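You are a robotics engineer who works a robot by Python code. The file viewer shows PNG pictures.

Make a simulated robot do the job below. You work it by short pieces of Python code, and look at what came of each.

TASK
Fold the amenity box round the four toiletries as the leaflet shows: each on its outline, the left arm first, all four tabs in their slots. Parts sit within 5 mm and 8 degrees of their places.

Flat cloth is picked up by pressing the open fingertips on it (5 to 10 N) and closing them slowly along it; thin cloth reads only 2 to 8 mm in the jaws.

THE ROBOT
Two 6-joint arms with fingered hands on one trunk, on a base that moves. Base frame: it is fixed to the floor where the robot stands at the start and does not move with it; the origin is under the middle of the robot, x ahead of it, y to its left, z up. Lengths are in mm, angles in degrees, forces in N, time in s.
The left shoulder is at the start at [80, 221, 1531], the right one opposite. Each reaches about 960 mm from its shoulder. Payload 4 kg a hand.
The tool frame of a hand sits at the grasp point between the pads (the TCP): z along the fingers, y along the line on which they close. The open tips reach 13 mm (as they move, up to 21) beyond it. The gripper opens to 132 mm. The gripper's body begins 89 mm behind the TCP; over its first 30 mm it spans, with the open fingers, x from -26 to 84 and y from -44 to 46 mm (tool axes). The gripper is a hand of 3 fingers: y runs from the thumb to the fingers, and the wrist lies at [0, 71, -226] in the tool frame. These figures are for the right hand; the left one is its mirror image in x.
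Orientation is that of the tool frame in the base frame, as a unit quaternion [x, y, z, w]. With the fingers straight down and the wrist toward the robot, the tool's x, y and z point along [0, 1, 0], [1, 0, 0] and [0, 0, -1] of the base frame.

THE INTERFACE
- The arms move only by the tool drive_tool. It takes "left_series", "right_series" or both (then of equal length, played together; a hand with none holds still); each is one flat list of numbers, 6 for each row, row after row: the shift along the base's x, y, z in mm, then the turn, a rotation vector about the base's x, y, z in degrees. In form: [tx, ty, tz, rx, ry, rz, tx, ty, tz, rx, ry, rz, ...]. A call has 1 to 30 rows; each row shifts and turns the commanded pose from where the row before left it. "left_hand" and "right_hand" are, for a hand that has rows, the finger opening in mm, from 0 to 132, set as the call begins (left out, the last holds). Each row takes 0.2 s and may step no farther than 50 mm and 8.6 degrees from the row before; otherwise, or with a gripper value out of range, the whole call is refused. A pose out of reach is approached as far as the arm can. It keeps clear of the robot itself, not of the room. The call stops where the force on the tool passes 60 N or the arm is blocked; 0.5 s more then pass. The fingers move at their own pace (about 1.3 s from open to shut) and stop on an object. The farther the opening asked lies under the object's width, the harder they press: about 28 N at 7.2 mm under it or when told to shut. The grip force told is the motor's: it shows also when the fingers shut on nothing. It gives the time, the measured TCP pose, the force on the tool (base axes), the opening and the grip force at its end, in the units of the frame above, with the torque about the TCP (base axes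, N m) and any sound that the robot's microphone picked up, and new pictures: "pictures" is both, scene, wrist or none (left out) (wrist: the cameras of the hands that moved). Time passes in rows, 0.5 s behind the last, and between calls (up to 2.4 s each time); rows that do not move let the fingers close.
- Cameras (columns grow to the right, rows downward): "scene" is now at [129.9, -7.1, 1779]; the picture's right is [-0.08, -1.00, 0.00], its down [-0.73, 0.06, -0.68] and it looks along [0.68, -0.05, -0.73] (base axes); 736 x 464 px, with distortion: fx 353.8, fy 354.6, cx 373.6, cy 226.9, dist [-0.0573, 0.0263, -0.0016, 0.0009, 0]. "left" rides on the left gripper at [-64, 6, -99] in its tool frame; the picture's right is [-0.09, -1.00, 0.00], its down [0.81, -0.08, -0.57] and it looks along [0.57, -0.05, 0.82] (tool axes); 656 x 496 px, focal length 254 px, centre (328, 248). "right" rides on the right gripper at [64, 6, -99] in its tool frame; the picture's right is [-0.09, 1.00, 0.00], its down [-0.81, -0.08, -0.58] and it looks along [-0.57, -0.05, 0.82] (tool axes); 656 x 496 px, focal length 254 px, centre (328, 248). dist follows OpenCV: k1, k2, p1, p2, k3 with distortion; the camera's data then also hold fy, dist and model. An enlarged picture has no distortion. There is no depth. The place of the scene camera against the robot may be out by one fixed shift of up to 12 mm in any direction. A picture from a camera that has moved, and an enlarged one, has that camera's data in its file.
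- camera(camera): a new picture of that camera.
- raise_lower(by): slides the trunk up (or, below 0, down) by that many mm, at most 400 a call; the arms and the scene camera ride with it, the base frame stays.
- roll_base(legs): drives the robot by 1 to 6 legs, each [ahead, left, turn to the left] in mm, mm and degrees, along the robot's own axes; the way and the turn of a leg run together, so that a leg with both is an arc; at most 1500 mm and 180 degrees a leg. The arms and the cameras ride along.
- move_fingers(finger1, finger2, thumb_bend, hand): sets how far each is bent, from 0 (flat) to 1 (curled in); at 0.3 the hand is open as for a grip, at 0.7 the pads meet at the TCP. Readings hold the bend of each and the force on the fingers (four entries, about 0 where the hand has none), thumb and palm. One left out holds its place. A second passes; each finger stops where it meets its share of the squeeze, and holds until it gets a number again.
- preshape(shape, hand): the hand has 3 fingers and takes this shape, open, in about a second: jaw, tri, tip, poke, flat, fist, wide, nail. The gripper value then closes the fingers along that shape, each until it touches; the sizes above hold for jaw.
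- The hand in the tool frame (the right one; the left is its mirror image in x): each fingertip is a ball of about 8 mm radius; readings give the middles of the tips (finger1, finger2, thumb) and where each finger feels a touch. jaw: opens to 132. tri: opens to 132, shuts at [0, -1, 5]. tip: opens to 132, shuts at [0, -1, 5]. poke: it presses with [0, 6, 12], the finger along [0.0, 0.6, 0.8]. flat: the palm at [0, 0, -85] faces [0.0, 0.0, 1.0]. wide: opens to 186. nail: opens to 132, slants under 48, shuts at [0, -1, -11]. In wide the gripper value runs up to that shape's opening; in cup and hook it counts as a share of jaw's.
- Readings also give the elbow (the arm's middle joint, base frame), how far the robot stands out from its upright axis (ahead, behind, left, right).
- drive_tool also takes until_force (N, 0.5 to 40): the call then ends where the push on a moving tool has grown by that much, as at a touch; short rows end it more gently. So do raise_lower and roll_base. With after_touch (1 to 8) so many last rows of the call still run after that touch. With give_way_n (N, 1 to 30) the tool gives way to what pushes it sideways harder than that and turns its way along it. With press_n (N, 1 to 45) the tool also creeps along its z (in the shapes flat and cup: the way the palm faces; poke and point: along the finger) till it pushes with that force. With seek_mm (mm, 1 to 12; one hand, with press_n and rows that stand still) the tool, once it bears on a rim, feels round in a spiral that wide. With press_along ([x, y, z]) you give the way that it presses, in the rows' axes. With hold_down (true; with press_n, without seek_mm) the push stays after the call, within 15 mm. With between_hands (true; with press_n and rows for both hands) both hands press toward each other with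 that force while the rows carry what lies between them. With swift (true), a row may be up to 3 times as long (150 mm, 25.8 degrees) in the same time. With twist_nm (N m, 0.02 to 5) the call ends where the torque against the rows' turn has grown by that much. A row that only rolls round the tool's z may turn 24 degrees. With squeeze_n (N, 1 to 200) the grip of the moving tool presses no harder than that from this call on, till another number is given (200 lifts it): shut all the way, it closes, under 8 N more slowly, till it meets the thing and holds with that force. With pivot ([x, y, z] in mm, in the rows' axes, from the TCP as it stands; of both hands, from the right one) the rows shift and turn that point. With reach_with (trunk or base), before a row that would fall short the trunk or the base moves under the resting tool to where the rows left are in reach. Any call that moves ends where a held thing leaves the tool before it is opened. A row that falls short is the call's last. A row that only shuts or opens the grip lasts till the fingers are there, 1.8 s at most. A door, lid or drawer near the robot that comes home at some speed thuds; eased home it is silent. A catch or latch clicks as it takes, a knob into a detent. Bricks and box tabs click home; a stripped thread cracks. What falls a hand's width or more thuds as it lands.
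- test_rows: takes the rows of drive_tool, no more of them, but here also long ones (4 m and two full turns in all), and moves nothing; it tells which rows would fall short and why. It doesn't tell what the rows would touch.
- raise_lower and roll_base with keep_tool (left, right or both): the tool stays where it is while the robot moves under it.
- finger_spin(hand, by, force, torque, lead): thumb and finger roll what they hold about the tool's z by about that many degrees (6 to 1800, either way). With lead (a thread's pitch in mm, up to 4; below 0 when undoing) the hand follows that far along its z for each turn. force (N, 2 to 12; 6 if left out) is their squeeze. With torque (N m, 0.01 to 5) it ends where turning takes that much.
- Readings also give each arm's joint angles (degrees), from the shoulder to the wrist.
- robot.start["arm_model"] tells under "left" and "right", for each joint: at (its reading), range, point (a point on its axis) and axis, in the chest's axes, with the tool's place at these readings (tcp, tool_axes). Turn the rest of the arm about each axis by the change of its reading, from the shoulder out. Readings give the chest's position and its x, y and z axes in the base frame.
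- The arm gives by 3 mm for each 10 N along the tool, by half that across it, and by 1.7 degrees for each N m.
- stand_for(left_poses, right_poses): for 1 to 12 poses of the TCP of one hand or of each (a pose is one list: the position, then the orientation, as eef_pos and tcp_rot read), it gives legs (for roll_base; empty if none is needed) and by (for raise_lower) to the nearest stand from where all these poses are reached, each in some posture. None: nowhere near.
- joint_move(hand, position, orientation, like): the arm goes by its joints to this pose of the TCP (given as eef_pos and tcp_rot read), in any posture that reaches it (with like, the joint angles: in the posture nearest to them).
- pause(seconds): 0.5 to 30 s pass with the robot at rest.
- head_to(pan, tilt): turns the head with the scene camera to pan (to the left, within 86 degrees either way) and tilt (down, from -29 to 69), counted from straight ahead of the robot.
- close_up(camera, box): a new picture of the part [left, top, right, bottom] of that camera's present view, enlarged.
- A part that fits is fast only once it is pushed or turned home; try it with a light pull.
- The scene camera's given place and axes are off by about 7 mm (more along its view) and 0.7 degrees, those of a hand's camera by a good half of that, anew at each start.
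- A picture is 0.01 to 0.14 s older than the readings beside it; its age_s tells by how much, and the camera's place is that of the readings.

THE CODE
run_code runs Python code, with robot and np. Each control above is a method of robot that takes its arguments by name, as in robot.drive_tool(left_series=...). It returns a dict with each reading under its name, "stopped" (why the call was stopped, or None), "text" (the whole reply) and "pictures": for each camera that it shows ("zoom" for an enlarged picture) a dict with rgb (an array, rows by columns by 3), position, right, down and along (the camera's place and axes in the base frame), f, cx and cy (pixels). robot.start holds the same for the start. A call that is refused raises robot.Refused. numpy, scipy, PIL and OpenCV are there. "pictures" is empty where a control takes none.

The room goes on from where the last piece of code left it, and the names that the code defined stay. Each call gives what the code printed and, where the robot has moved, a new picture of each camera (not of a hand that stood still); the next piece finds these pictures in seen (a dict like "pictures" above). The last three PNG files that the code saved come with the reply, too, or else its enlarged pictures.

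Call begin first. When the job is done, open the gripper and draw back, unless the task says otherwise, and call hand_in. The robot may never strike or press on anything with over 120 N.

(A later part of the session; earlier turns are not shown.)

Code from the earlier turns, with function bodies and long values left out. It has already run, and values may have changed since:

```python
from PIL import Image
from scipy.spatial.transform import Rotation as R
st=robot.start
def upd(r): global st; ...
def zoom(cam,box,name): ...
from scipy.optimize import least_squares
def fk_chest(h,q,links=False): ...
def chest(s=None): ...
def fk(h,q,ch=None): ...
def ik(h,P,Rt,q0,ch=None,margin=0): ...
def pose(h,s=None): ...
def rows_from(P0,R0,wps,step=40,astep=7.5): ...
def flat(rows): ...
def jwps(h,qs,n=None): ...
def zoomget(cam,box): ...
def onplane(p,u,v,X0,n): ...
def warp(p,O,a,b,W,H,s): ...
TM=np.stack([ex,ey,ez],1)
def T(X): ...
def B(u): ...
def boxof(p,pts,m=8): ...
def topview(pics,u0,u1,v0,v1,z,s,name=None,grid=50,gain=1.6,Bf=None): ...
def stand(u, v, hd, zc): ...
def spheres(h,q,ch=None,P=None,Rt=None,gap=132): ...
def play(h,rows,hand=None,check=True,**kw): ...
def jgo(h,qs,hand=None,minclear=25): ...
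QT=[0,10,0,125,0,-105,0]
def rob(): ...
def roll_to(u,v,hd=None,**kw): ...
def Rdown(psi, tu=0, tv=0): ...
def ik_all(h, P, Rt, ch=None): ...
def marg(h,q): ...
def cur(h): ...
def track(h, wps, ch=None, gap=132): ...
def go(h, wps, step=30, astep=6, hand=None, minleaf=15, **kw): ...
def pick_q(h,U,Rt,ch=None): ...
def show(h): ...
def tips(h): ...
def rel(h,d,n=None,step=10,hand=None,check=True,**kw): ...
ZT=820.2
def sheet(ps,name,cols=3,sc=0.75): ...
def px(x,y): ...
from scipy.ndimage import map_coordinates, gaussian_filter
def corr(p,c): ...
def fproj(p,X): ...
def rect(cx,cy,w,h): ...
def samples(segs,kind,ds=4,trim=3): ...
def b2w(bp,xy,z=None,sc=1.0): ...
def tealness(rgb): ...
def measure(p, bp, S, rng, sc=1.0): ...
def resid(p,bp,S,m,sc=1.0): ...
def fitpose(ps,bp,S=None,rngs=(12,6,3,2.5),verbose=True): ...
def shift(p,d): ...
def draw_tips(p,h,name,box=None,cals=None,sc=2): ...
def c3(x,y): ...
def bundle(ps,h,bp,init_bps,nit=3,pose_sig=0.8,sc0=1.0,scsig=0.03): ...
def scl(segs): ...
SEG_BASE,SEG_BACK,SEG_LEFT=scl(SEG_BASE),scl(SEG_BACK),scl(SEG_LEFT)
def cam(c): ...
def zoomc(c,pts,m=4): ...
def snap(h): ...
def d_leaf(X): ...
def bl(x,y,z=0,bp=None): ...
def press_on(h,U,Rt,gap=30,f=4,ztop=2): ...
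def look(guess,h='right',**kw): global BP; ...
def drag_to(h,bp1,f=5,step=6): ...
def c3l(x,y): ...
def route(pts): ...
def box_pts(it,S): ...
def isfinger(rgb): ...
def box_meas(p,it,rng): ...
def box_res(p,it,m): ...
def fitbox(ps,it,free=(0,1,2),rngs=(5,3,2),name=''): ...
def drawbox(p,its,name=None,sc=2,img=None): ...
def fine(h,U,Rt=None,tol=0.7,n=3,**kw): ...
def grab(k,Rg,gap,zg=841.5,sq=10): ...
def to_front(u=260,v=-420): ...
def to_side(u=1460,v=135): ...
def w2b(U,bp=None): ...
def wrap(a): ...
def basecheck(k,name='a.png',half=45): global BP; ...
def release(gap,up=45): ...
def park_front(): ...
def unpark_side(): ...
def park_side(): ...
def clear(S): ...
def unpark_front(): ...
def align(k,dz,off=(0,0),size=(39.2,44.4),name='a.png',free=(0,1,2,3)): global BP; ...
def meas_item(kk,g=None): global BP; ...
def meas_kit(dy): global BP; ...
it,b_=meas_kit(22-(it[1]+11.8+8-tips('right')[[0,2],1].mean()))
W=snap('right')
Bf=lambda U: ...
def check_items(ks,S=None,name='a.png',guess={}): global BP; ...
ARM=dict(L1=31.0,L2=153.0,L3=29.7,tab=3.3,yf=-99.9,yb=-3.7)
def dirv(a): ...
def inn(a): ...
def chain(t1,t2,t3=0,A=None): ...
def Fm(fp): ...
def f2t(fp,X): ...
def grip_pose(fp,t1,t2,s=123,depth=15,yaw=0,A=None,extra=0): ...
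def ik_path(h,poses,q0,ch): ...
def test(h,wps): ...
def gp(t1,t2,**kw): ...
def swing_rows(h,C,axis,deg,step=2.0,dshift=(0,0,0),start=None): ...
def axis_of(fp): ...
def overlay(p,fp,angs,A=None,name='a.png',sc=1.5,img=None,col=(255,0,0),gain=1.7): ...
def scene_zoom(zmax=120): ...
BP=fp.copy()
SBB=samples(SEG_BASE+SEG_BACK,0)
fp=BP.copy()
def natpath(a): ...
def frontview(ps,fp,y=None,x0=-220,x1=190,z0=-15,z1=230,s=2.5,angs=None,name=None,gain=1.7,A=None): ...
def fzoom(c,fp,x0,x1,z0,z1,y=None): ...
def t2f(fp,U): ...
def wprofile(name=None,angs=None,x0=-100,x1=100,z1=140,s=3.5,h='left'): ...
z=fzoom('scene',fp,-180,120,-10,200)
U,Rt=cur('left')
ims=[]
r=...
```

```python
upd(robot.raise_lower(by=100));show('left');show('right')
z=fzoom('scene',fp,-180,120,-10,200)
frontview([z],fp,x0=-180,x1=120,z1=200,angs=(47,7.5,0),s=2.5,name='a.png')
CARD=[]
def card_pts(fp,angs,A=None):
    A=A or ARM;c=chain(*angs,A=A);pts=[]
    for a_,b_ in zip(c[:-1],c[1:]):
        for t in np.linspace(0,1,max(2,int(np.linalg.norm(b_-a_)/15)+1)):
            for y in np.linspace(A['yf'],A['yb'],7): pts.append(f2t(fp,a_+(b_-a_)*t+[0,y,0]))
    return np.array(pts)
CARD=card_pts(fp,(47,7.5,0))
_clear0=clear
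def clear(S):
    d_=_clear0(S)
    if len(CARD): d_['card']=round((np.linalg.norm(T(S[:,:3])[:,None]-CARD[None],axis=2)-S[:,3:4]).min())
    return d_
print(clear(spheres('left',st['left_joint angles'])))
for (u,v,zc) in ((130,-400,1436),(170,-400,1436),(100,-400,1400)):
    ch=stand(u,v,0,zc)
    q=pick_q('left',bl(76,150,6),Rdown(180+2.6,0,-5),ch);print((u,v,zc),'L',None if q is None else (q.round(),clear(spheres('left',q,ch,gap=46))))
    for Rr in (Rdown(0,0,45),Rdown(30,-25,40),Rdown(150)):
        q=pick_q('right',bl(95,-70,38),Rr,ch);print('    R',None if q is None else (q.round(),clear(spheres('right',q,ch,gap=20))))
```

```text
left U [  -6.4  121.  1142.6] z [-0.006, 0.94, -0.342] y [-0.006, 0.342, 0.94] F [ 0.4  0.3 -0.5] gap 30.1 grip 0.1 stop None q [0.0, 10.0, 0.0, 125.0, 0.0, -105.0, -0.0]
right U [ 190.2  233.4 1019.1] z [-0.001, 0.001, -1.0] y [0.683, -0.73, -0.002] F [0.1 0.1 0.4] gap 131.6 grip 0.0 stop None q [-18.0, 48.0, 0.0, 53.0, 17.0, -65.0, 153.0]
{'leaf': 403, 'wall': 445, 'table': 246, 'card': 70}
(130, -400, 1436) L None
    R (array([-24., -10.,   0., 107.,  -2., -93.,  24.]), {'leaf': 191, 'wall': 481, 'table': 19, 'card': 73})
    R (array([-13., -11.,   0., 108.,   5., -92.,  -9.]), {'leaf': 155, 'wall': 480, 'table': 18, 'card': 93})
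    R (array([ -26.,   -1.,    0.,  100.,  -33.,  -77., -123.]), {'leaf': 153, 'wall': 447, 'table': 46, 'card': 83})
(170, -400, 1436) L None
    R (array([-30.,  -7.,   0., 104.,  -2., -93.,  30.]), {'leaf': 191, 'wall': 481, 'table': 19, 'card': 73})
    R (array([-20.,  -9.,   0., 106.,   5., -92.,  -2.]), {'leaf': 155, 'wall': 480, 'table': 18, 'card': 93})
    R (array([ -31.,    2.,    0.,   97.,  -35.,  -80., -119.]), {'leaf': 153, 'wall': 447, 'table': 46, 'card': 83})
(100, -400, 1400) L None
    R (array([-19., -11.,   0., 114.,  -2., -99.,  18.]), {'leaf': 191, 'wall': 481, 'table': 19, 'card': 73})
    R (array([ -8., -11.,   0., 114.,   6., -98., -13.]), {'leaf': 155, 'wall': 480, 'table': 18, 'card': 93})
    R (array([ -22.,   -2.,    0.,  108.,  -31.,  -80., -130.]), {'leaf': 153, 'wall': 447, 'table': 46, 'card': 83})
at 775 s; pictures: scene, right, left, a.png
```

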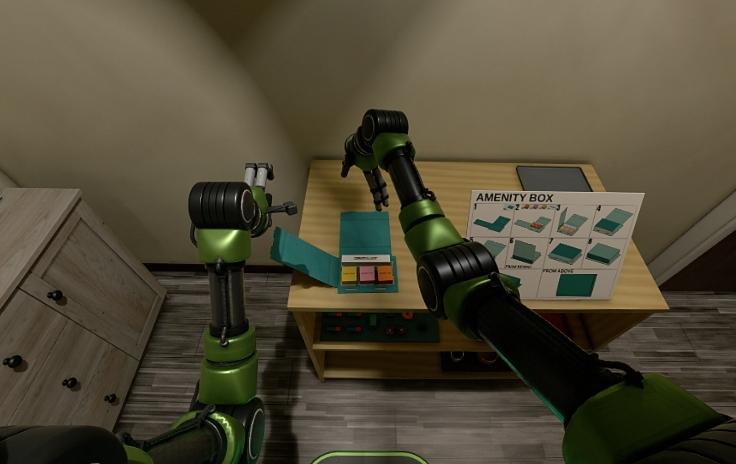

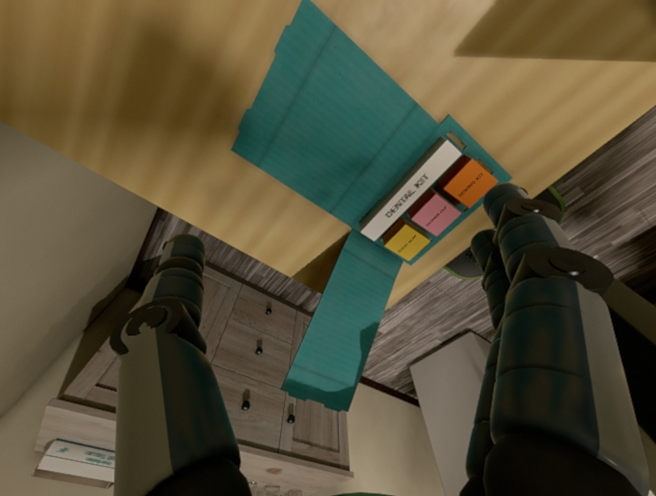

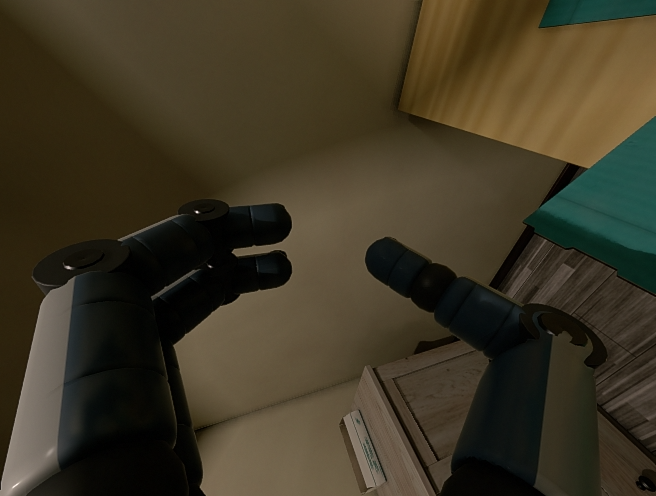

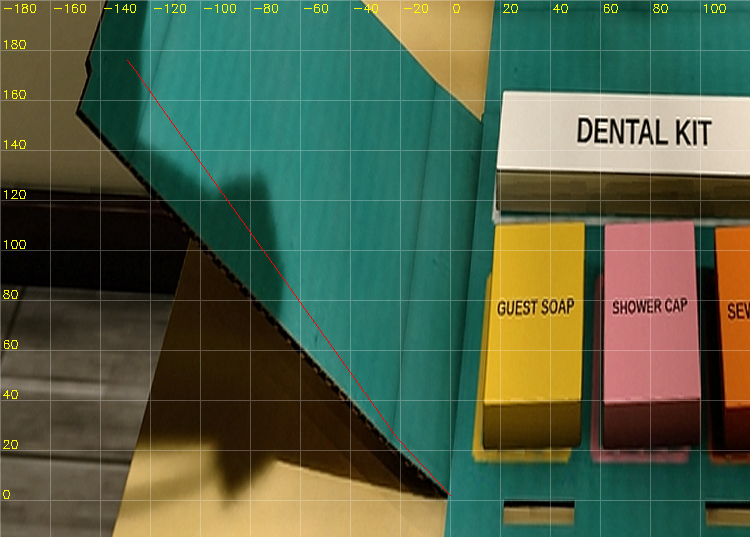

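```python
def fit_arm(ps,fp,angs,A=None,rngs=(14,7,3),free=(0,1),verbose=True,edges=('yb','yf')):
    # edge fit of the arm's long edges (teal inside, non-teal outside) for the inner face
    A=A or ARM;angs=np.array(angs,float);free=list(free)
    S=[(seg,t,e) for seg,n in ((0,5),(1,25),(2,5)) for t in np.linspace(.12,.88,n) for e in edges]
    def P3(a,s,off=0,dt=0):
        c=chain(*a,A=A);seg,t,e=s;X=c[seg]+(c[seg+1]-c[seg])*(t+dt);X=X+[0,A[e],0];return B(f2t(fp,X))
    for rng in rngs:
        M=[]
        for p in ps:
            tl=tealness(p['rgb']);Hh,Ww=tl.shape
            for s in S:
                X=P3(angs,s);a_=fproj(p,X)[0];d_=fproj(p,P3(angs,s,dt=.01))[0]-a_;d_/=np.linalg.norm(d_);n=np.array([d_[1],-d_[0]])
                other=fproj(p,P3(angs,(s[0],s[1],'yb' if s[2]=='yf' else 'yf')))[0]
                if n@(other-a_)>0: n=-n
                k=p['f']/np.linalg.norm(X-p['position']);ts=np.arange(-rng,rng+.01,.25)*k;uv=a_+ts[:,None]*n
                if uv.min()<1 or uv[:,0].max()>Ww-2 or uv[:,1].max()>Hh-2: continue
                v=map_coordinates(tl,[uv[:,1],uv[:,0]],order=1)
                if v[:3].mean()>0.25 and v[-3:].mean()<0.05: M.append((p,s,uv[np.argmax(v<0.15)],n,k))
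        def f(x):
            a=angs.copy();a[free]=x;return np.r_[[(fproj(p,P3(a,s))[0]-uv)@n/k for p,s,uv,n,k in M],(x-angs[free])*0.02]
        s_=least_squares(f,angs[free],loss='soft_l1',f_scale=0.5);angs[free]=s_.x
    if verbose: print('arm',angs.round(1),'sum %.1f'%angs[:2].sum(),'n',len(M),'med %.2f'%np.median(np.abs(s_.fun)))
    return angs
z=look(BP,S=SBB);fp=BP.copy();an=(40,7,0)
for i in range(3):
    z=scene_zoom(190);an=fit_arm([z],fp,an);print(st['clock'])
    if i<2: upd(robot.pause(seconds=20))
_=overlay(z,fp,an)
```

```text
blank [121.06, 145.86, 2.6] n 166 med 0.38
arm [42.   4.9  0. ] sum 46.9 n 70 med 0.12
775.3
arm [41.9  5.   0. ] sum 46.9 n 70 med 0.25
795.3
arm [41.9  5.   0. ] sum 46.9 n 70 med 0.23
815.3
at 815 s; pictures: scene, a.png
```

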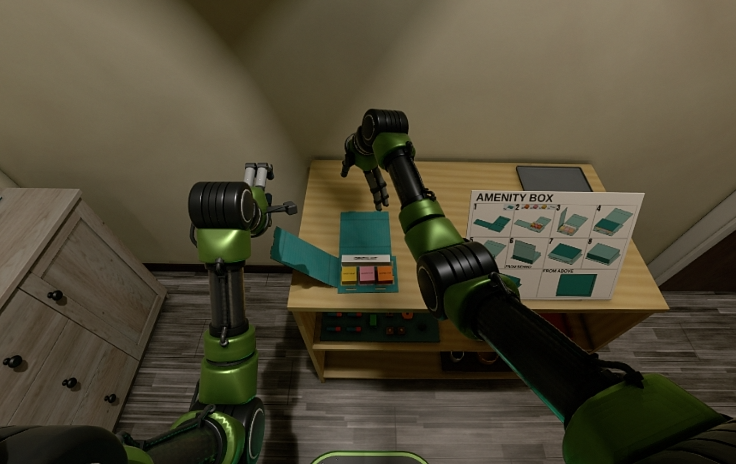

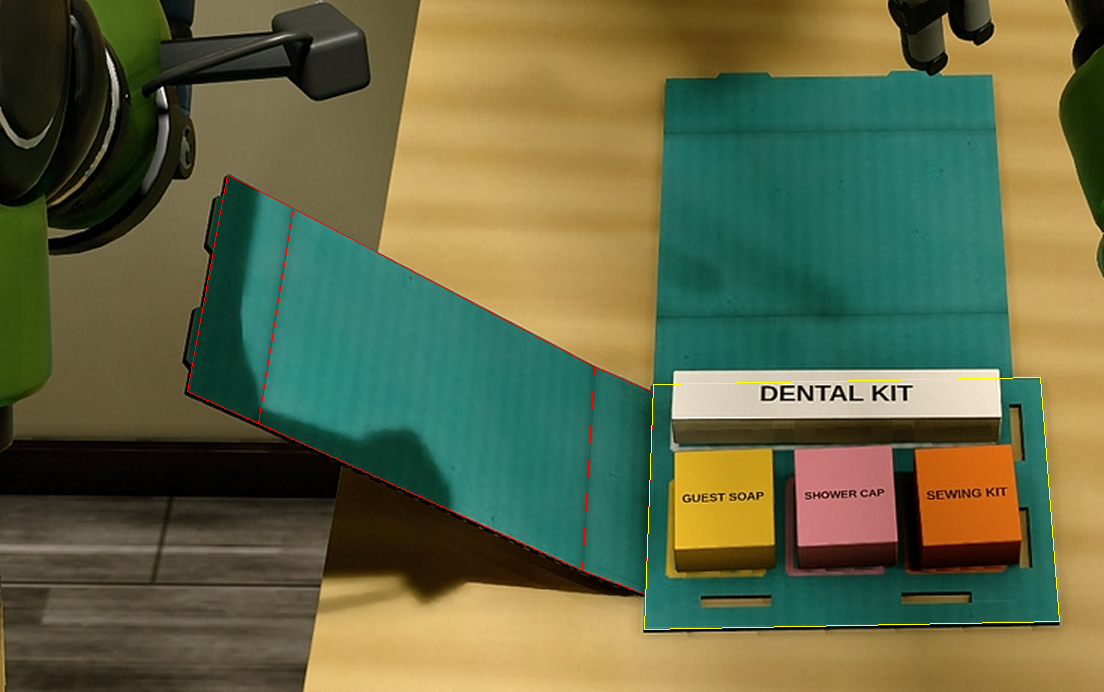

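```python
CARD=card_pts(fp,(42,5,0))
upd(robot.preshape(shape='jaw',hand='left'));play('left',[[0]*6]*6,hand=8)
jgo('right',[[-15,25,0,105,10,-90,80],[-10,10,0,125,0,-105,0]]);show('right')
route([(200,-402,0)])
upd(robot.preshape(shape='nail',hand='right'));r=play('right',[[0]*6]*6,hand=44);print(r['right_fingertips'])
Rn=Rdown(180+BP[2],0,-6)
for zc in (1436,1400,1380):
    ch=stand(*rob(),zc);print(zc,pick_q('right',bl(76,150,0),Rn,ch),pick_q('right',bl(76,150,100),Rn,ch),pick_q('left',bl(77,-72,40),Rdown(-20,15,40),ch))
```

```text
right U [ 339.6  113.9 1143.2] z [-0.167, 0.922, -0.348] y [-0.059, 0.343, 0.937] F [-0.2 -0.5  0.8] gap 131.6 grip 0.1 stop None q [-10.0, 10.0, 0.0, 125.0, 0.0, -105.0, 0.0]
roll None [ 200.2 -407.1    0.8]
[[12.3, 29.7, -11.2], [-12.5, 30.4, -10.3], [-0.1, -32.7, -11.4]]
1436 None [ -20.5   41.6    0.    49.4  -11.7  -59.2 -158.1] [-32.2  -2.    0.  100.5   1.2 -96.   16.4]
1400 [ -20.5   46.2    0.    30.1  -14.3  -44.7 -153.9] [ -20.5   41.3    0.    56.   -11.1  -65.3 -159.5] [ -32.2   -1.5    0.   106.     1.2 -102.    16.5]
1380 [ -20.5   43.8    0.    38.1  -13.1  -50.2 -155.7] [ -20.4   41.6    0.    58.9  -10.8  -68.4 -160.2] [ -32.2   -0.9    0.   108.8    1.2 -105.4   16.6]
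at 831 s; pictures: scene, right, left
```

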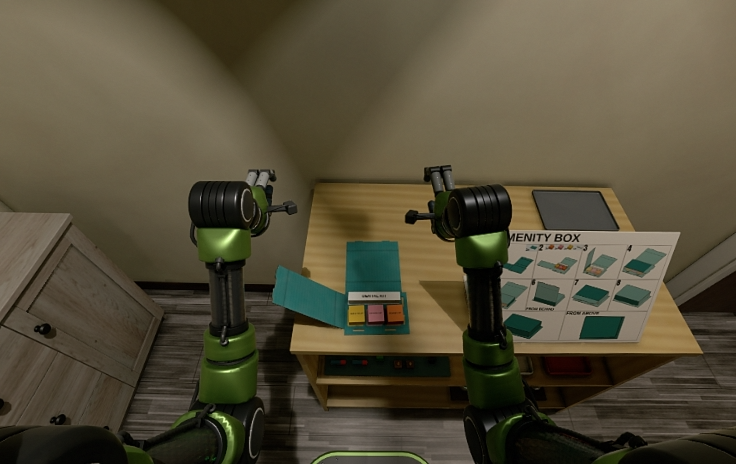

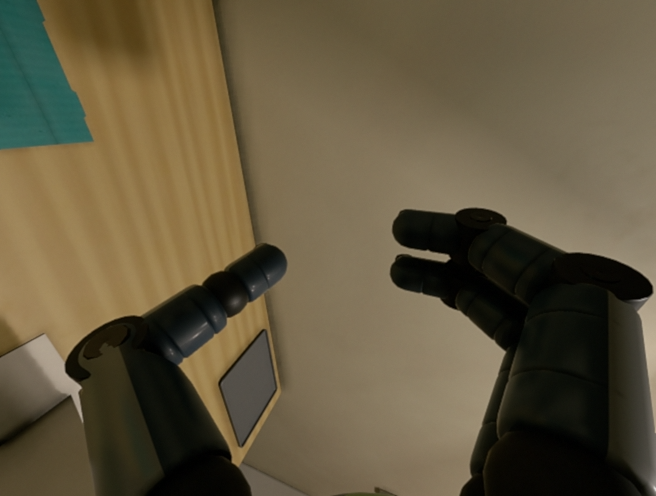

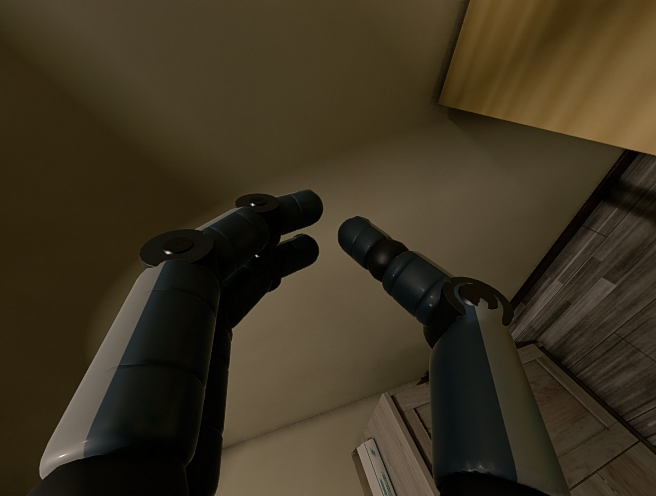

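```python
upd(robot.raise_lower(by=-50))
q=pick_q('right',bl(76,150,130),Rn)
jgo('right',[[-18,25,0,100,-15,-90,-90],q]);show('right')
Rl=Rdown(-20,12,35);Ul=bl(80,-70,42)
q=pick_q('left',Ul+[0,-10,90],Rl)
jgo('left',[[-32,5,0,125,0,-103,10],q],minclear=20);show('left')
go('left',[(Ul+[0,0,14],Rl)]);r=rel('left',[0,0,-24],step=2,until_force=2.5);show('left');print(r.get('left_touch'))
r=play('left',[[0]*6]*4,press_n=6,press_along=[0,0,-1],hold_down=True);show('left')
go('right',[(bl(76,152,25),Rn)]);show('right')
W=snap('right');b_=fitpose([W],BP,S=samples(SEG_BACK,0),rngs=(6,4,2.5));print([np.r_[w2b(t,b_),t[2]-ZT] for t in tips('right')])
```

```text
right U [188.3 304.1 947. ] z [0.005, -0.104, -0.995] y [0.048, -0.993, 0.104] F [ 0.1 -0.1 -0.3] gap 43.6 grip 0.0 stop None q [-21.0, 42.0, 0.0, 63.0, -11.0, -72.0, -161.0]
Traceback (most recent call last):
  File "code97", line 7, in <module>
    jgo('left',[[-32,5,0,125,0,-103,10],q],minclear=20);show('left')
    ~~~^^^^^^^^^^^^^^^^^^^^^^^^^^^^^^^^^^^^^^^^^^^^^^^^
  File "code14", line 18, in jgo
    c=clear(spheres(h,qq+(np.array(q1)-qq)*t))
                          ~~~~~~~~~~~~^~~
TypeError: unsupported operand type(s) for -: 'NoneType' and 'float'
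at 837 s; pictures: scene, right, left
```

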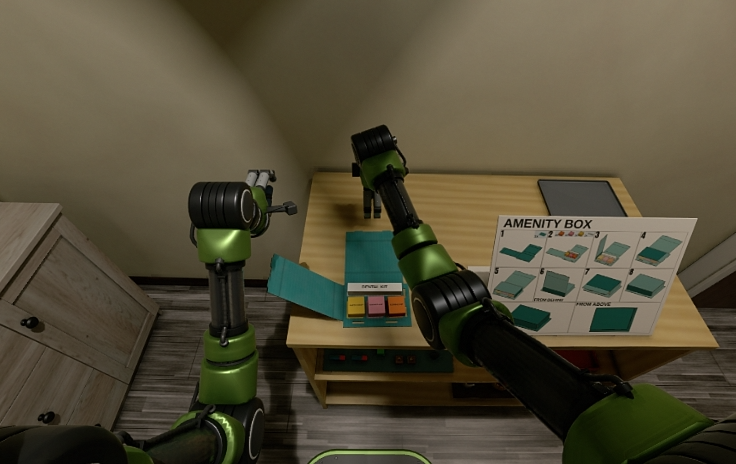

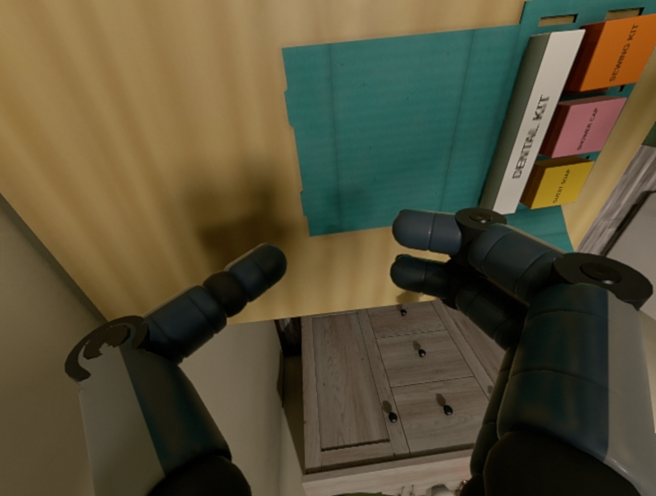

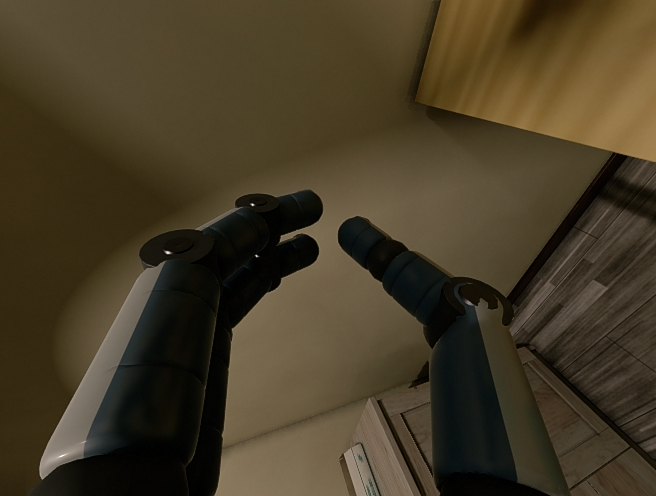

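```python
Rl=Rdown(-15,12,48);Ul=bl(80,-72,42)
U0,R0_=cur('left')
wps=[([0,130,1090],R0_),([110,90,1060],Rdown(-10,10,66)),(Ul+[-10,0,80],Rdown(-15,12,55)),(Ul+[0,0,16],Rl)]
print(track('left',[(B(U),Rt) for U,Rt in wps],gap=8));print(test('left',wps))
```

```text
(array([-36.4,  -3.8,   0. , 111.8,  -3.4, -99.5,  25.1]), np.float64(5.7), {'leaf': 184, 'wall': 369, 'table': 39, 'card': 72}, np.float64(0.0))
(4, 'every row is in reach')
at 837 s; pictures: scene
```

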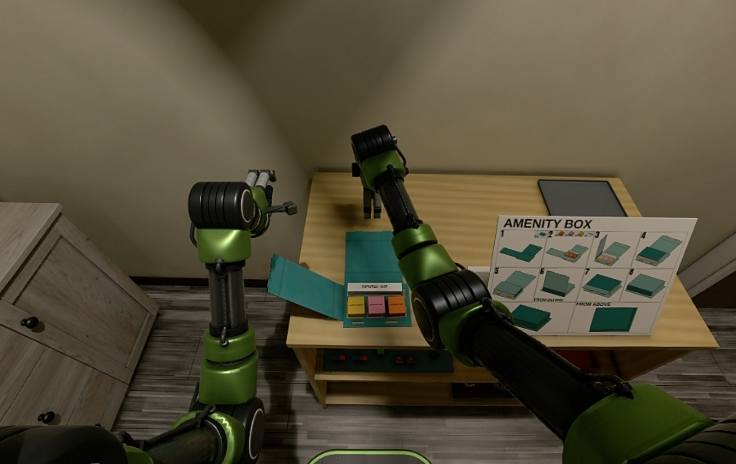

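```python
Ul=bl(82,-55,42);wps[-1]=(Ul+[0,0,18],Rl)
go('left',wps);r=rel('left',[0,0,-26],step=2,until_force=2.5);show('left');print(r.get('left_touch'),r['left_finger forces'])
r=play('left',[[0]*6]*4,press_n=6,press_along=[0,0,-1],hold_down=True);show('left')
go('right',[(bl(76,152,25),Rn)]);show('right')
W=snap('right');b_=fitpose([W],BP,S=samples(SEG_BACK,0),rngs=(6,4,2.5));print([np.r_[w2b(t,b_),t[2]-ZT] for t in tips('right')])
```

```text
STOP stopped in row 11 (left hand): the force on the tool changed by as much as was asked; the commanded pose now lies on the row's line, as far along as the tool got
left U [205.7  93.4 863.4] z [0.141, 0.744, -0.653] y [0.107, 0.645, 0.757] F [0.3 0.2 1.4] gap 8.3 grip 0.1 stop stopped in row 11 (left hand): the force on the tool changed by as much as was asked; the commanded pose now lies on the row's line, as far along as the tool got q [-35.0, -3.0, 0.0, 108.0, -3.0, -97.0, 24.0]
[None, None, [0.3, -18.8, 8.8]] [0.0, 0.0, 0.1, 0.1, 1.6, 0.0]
left U [206.1  94.2 862.3] z [0.14, 0.744, -0.653] y [0.105, 0.645, 0.757] F [ 0.2 -0.3  5. ] gap 7.9 grip 0.0 stop None q [-35.0, -3.0, 0.0, 108.0, -3.0, -97.0, 24.0]
right U [189.4 301.5 846.8] z [0.003, -0.104, -0.995] y [0.048, -0.993, 0.104] F [-0.5 -0.3  0.3] gap 43.6 grip 0.0 stop None q [-21.0, 41.0, 0.0, 46.0, -12.0, -56.0, -157.0]
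blank [123.62, 147.93, 2.35] n 48 med 0.56
[array([ 84.6, 122.6,  39.8]), array([ 59.9, 121.6,  40. ]), array([ 71.8, 184.6,  34.6])]
at 847 s; pictures: scene, right, left
```

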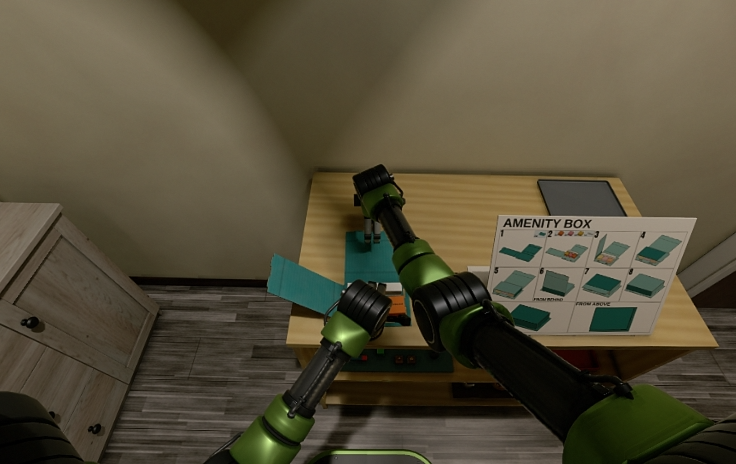

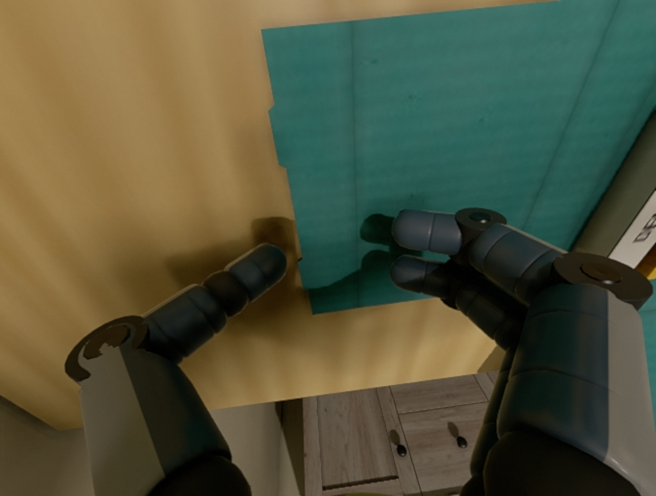

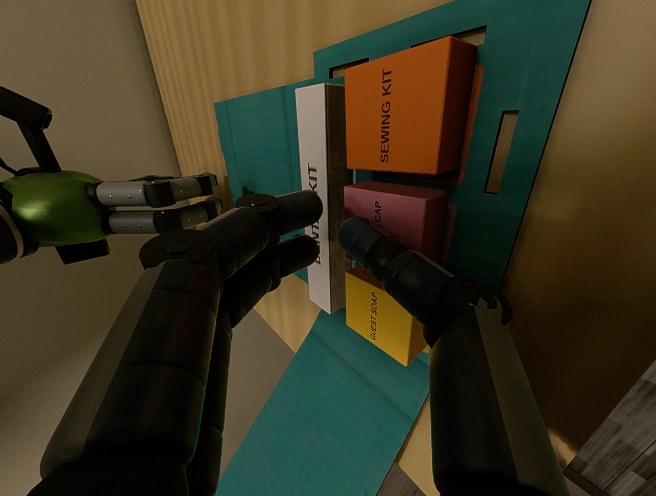

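```python
rel('right',[2,0,-16],step=4,until_force=2)
r=rel('right',[0,0,-14],step=1,until_force=2);r=play('right',[[0]*6]*4,press_n=2.5,press_along=[0,0,-1]);show('right');print(r.get('right_touch'),r['right_fingertips'],r['right_finger forces'])
def tipsb(h,b=None): return np.array([np.r_[w2b(t,b),t[2]-ZT] for t in tips(h)])
print(tipsb('right',b_))
def wz(h,box,g=2.0): return np.clip(zoomget(h,box)['rgb']*g,0,255).astype(np.uint8)
ims=[wz('right',[220,200,340,290])]
ydir=Fm(BP)@np.array([0,-1.,0])
for d_ in (7,4,3):
    r=rel('right',ydir*d_,step=1,press_n=2.5,press_along=[0,0,-1]);r=upd(robot.pause(seconds=1));print(tipsb('right',b_)[2],np.array(r['right_mean force'])@TM,r.get('right_touch'),r['right_finger forces'])
    ims.append(wz('right',[220,200,340,290]))
Image.fromarray(np.vstack([np.hstack(ims[:2]),np.hstack(ims[2:])])).save('a.png')
```

```text
STOP stopped in row 11 (right hand): the force on the tool changed by as much as was asked; the commanded pose now lies on the row's line, as far along as the tool got
right U [191.6 300.1 820.8] z [0.001, -0.097, -0.995] y [0.048, -0.994, 0.096] F [ 0.  -0.8  4.3] gap 43.0 grip 0.1 stop None q [-21.0, 42.0, 0.0, 40.0, -13.0, -50.0, -156.0]
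[None, None, [1.7, -29.3, -0.9]] [[12.2, 29.6, -10.3], [-12.5, 30.4, -10.3], [0.4, -29.1, -12.7]] [0.0, 0.1, 0.1, 0.0, 3.9, 0.0]
[[ 86.6 120.9  13.7]
 [ 61.9 119.9  13.8]
 [ 74.4 179.4  10.4]]
[ 74.1 176.8  10.7] [-0.1  1.2  2.7] [None, None, [1.4, -29.7, -1.3]] [0.1, 0.1, 0.0, 0.1, 2.5, 0.0]
[ 73.3 172.7  11.4] [0.5 2.6 3.9] [None, None, [1.0, -30.2, -2.4]] [0.0, 0.0, 0.1, 0.0, 4.4, 0.0]
[ 73.3 170.3  10.7] [-0.8  4.6  3.2] [None, None, [-2.0, -32.2, -3.2]] [0.0, 0.1, 0.1, 0.0, 7.0, 0.0]
at 860 s; pictures: scene, right, a.png
```

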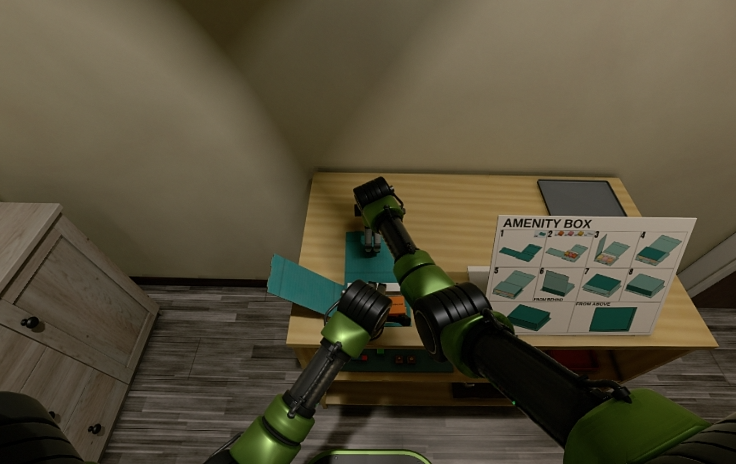

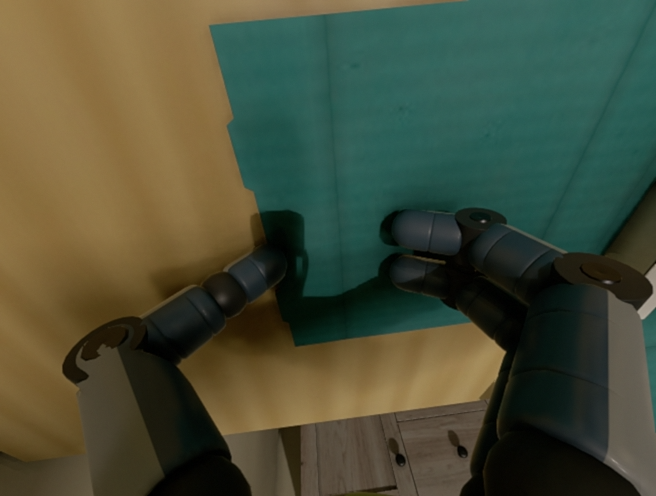

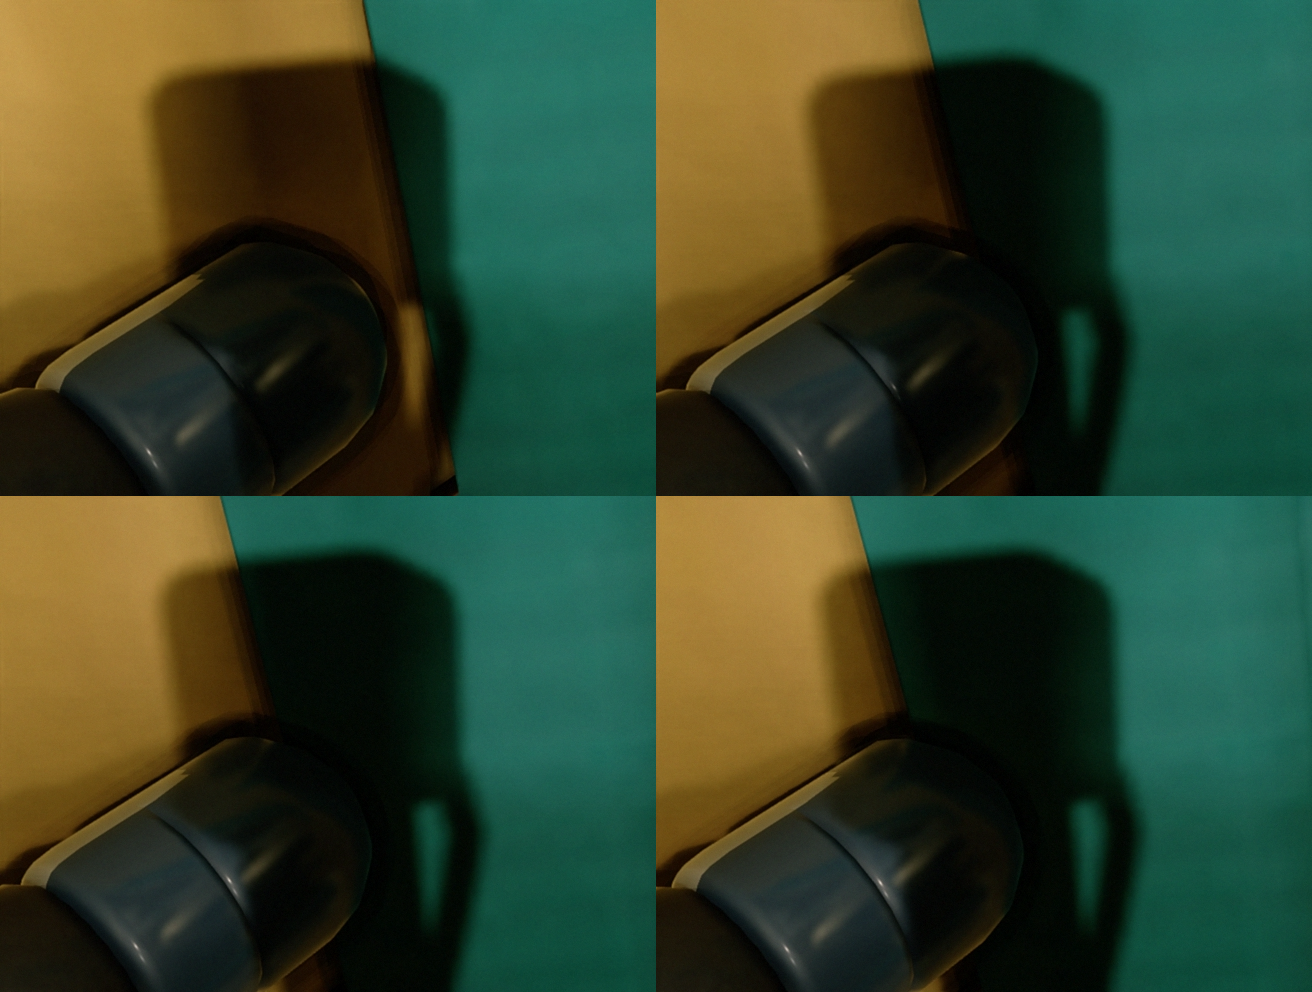

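```python
r=play('right',[np.r_[TM@(ydir*0.08+[0,0,1.5]),0,0,0]]*8+[np.zeros(6)]*3);print(tipsb('right',b_),np.array(r['right_mean force'])@TM,r.get('right_touch'),r['right_finger forces'])
Image.fromarray(wz('right',[200,150,440,330])).save('a.png');Image.fromarray(wz('left',[140,90,340,300])).save('b.png')
```

```text
[[ 86.6 106.5  25. ]
 [ 61.9 105.5  25.2]
 [ 73.8 167.   20.5]] [-0.6  4.5 -0.1] [None, None, [-4.8, -31.0, -3.0]] [0.0, 0.1, 0.0, 0.0, 4.3, 0.1]
at 862 s; pictures: scene, right, a.png, b.png
```

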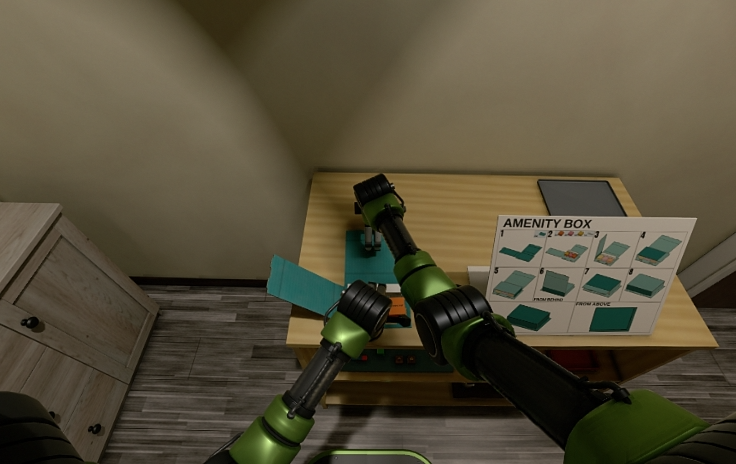

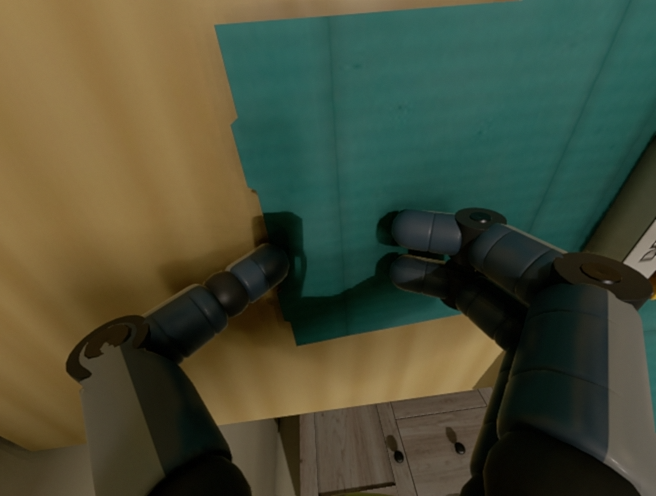

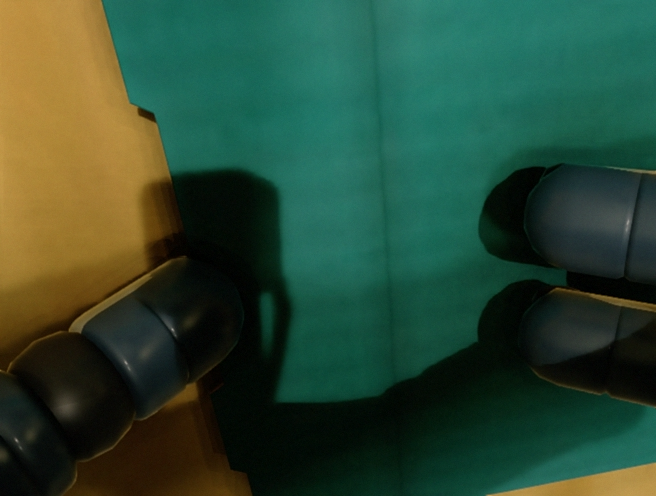

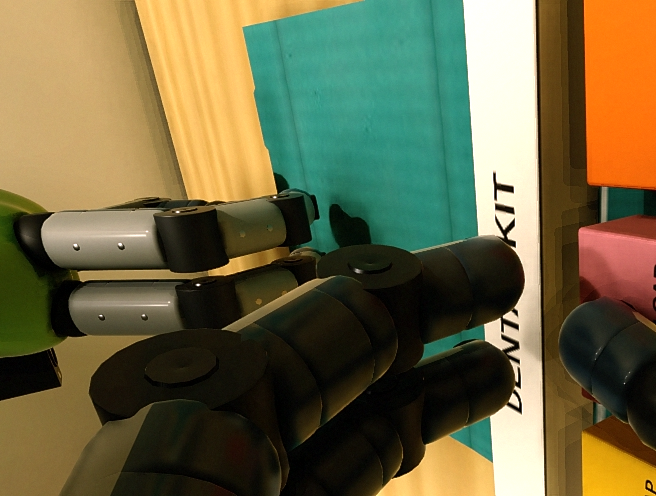

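```python
ARM2=dict(L1=34.5,L2=103.0,L3=33.0,tab=3.3,yf=0.1,yb=152.7)
def fp2_of(b): return np.array([b[0],b[1],b[2]-90])
def nail_lift(h,b,dpol,tilt_ratio=0.7,f=3.5,step=1.5):
    f2=fp2_of(b);P,Rt=pose(h);loc=np.array(st[h+'_fingertips'][2])+[0,0,9.5]
    N=t2f(f2,T(P+Rt@loc));r0=np.hypot(N[0],N[2]-1);a0=np.degrees(np.arctan2(N[2]-1,-N[0]))
    ax=TM@axis_of(f2);wps=[];n=int(np.ceil(abs(dpol)/step))
    for i in range(1,n+1):
        a=a0+dpol*i/n;Ni=np.array([0,N[1],1])+r0*dirv(a);Ri=R.from_rotvec(ax*dpol*tilt_ratio*i/n,degrees=True).as_matrix()@Rt
        wps.append((B(f2t(f2,Ni))-Ri@loc,Ri))
    pa=TM@Fm(f2)@(-dirv(a0+dpol/2))
    r=play(h,rows_from(P,Rt,wps,20,4),press_n=f,press_along=[float(x) for x in pa])
    r=upd(robot.pause(seconds=1));P,Rt=pose(h);N=t2f(f2,T(P+Rt@loc))
    print('polar %.1f r %.1f'%(np.degrees(np.arctan2(N[2]-1,-N[0])),np.hypot(N[0],N[2]-1)),np.array(r[h+'_mean force'])@TM,r[h+'_finger forces'],r.get(h+'_touch'),np.round(r[h+'_joint angles']))
    return r
ims=[]
for d_ in (10,11):
    r=nail_lift('right',b_,d_);ims.append(np.clip(cam('right')['rgb']*1.6,0,255).astype(np.uint8))
    if r['right_finger forces'][4]<0.8: break
Image.fromarray(np.hstack(ims)).save('a.png')
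z=zoomc('scene',b2w(BP,[[-20,-20,0],[175,-20,0],[175,190,90],[-20,190,90]]),3);an2=fit_arm([z],fp2_of(BP),(12,14,3),A=ARM2,free=(0,1,2));_=overlay(z,fp2_of(BP),an2,A=ARM2,name='b.png')
```

```text
polar 13.7 r 165.4 [-0.2  0.1  0.2] [0.1, 0.1, 0.1, 0.0, 0.0, 0.0] None [ -22.   31.    0.   64.  -15.  -58. -156.]
arm [-53.1  54.3   0.4] sum 1.2 n 35 med 0.14
at 865 s; pictures: scene, right, a.png, b.png
```

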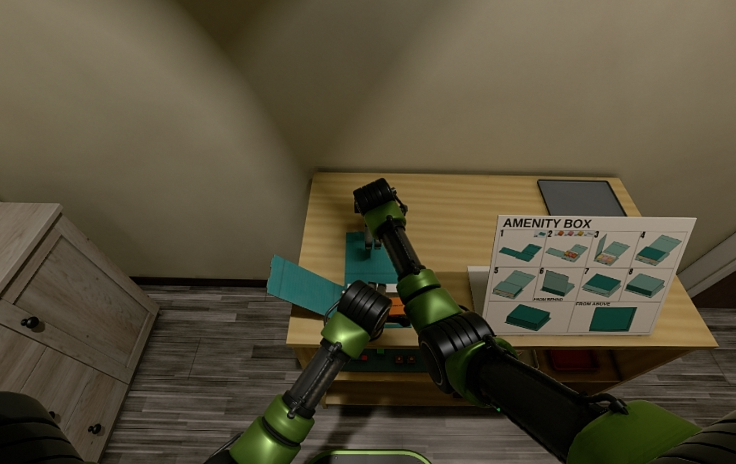

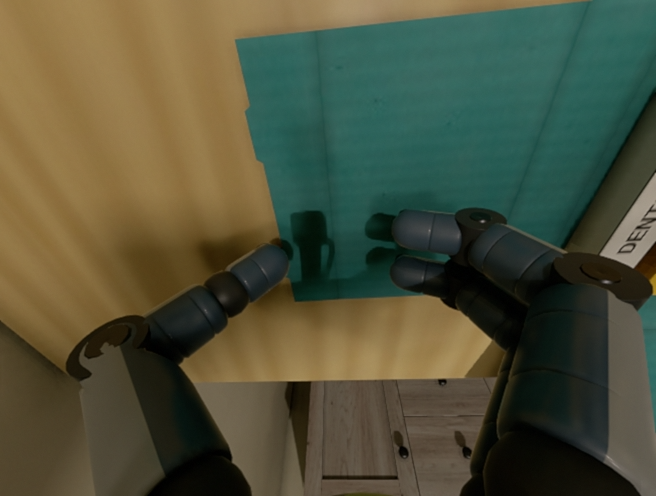

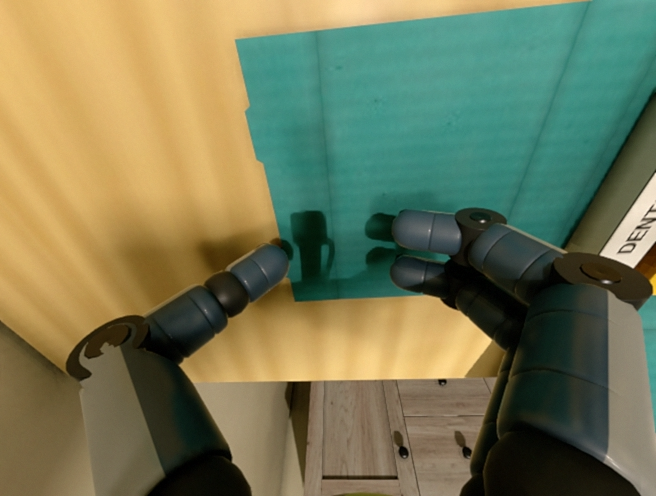

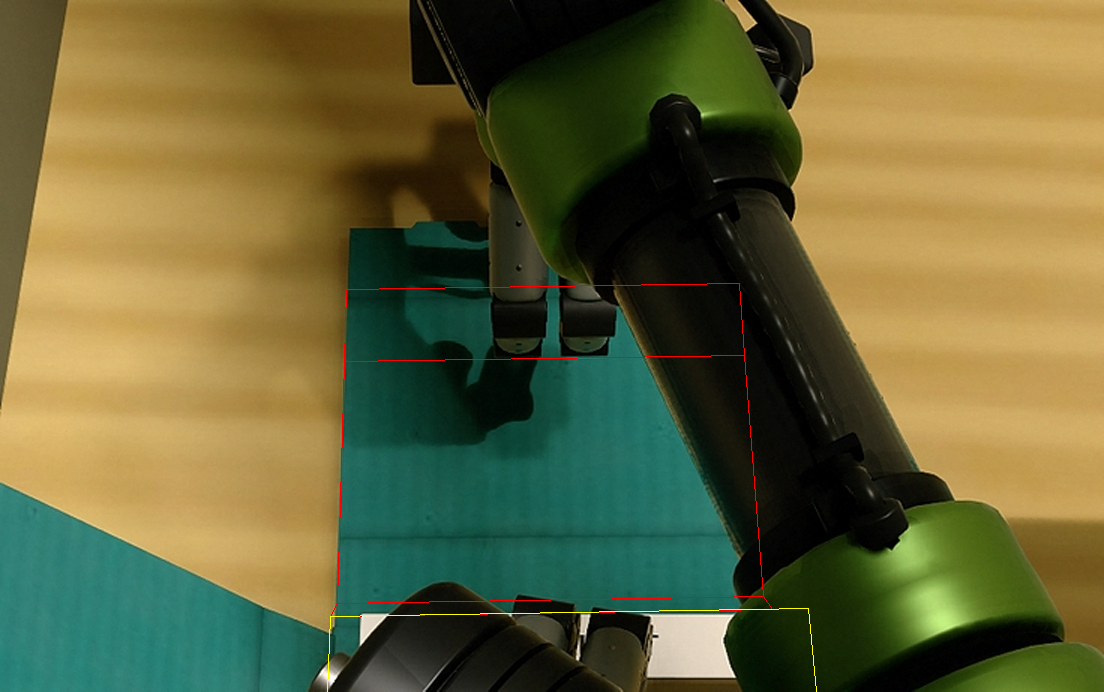

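```python
import inspect
print(BP, fp)
print(ARM, ARM2)
r=robot.camera(camera='scene')
from PIL import Image
Image.fromarray(r['pictures']['scene']['rgb']).save('/tmp/s.png')
```

```text
[121.1 145.9   2.6] [121.1 145.9   2.6]
{'L1': 31.0, 'L2': 153.0, 'L3': 29.7, 'tab': 3.3, 'yf': -99.9, 'yb': -3.7} {'L1': 34.5, 'L2': 103.0, 'L3': 33.0, 'tab': 3.3, 'yf': 0.1, 'yb': 152.7}
at 865 s; pictures: s.png
```

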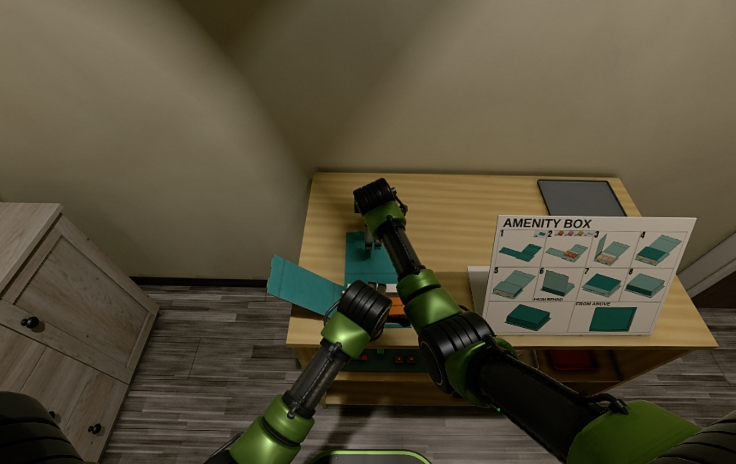

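```python
import time
upd(robot.pause(seconds=0.5))
show('right'); show('left')
print(tipsb('right')); print(tipsb('left'))
print({k:v for k,v in st.items() if k.startswith('right')})
p=cam('right'); Image.fromarray(np.clip(p['rgb']*1.8,0,255).astype(np.uint8)).save('/tmp/r.png')
p=cam('left'); Image.fromarray(np.clip(p['rgb']*1.8,0,255).astype(np.uint8)).save('/tmp/l.png')
for j in robot.start['arm_model']['left']['joints'] if 'joints' in robot.start['arm_model']['left'] else robot.start['arm_model']['left'].items(): print(j)
```

```text
right U [193.3 280.4 857.5] z [-0.007, 0.014, -1.0] y [0.044, -0.999, -0.015] F [-0.2  0.1 -0.4] gap 43.4 grip 0.0 stop None q [-22.0, 31.0, 0.0, 64.0, -15.0, -58.0, -156.0]
left U [206.   93.8 863.9] z [0.139, 0.742, -0.655] y [0.105, 0.647, 0.755] F [ 0.4 -1.7  7.4] gap 6.7 grip 0.0 stop None q [-35.0, -3.0, 0.0, 108.0, -3.0, -97.0, 24.0]
[[ 90.5 101.3  47.1]
 [ 65.8 100.5  47.2]
 [ 78.2 162.1  49.8]]
[[ 94.8 -47.2  48.9]
 [ 73.1 -42.8  48.4]
 [ 80.9 -61.5  31. ]]
{'right_eef_pos': [732.1, 251.3, 857.5], 'right_tcp_rot': [0.906, -0.422, 0.0, -0.008], 'right_force': [0.0, 0.2, -0.4], 'right_mean force': [-0.11, -0.07, -0.29], 'right_ft_torque': [0.01, 0.0, 0.0], 'right_finger_gap': 43.4, 'right_grasp_force': 0.0, 'right_shape': 'nail', 'right_bend': [0.6, 0.6, 0.48], 'right_finger forces': [0.0, 0.0, 0.0, 0.0, 0.0, 0.1], 'right_fingertips': [[12.2, 29.6, -10.3], [-12.5, 30.4, -10.3], [-0.2, -31.2, -12.0]], 'right_joint angles': [-22.2, 31.4, 0.0, 64.4, -15.2, -57.6, -156.0], 'right_elbow': [502.6, -94.3, 1088.8]}
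('at', [0.0, 36.63, 0.0, 56.73, -0.01, -104.56, -0.04])
('range', [[-107.0, 107.0], [-66.0, 124.0], [0.0, 0.0], [2.0, 147.0], [-164.0, 164.0], [-115.0, 115.0], [-172.0, 172.0]])
('point', [[73.8, 220.9, 104.0], [74.2, 220.9, 0.4], [141.6, 220.8, -89.6], [329.4, 220.8, -276.9], [441.0, 220.8, -308.0], [673.1, 220.8, -293.4], [659.8, 220.8, -362.2]])
('axis', [[-0.0038, 0.0, 1.0], [-0.0001, -1.0, 0.0], [0.0, 0.0, 0.0], [-0.0001, -1.0, 0.0], [-0.9981, 0.0001, -0.0624], [-0.0001, -1.0, -0.0002], [0.1904, -0.0002, 0.9817]])
('slides', [False, False, False, False, False, False, False])
('tcp', [720.7, 220.8, -525.0])
('tool_axes', [[0.0007, 1.0, 0.0001], [0.8744, -0.0007, 0.4851], [0.4851, -0.0003, -0.8744]])
at 866 s; pictures: scene, r.png, l.png
```

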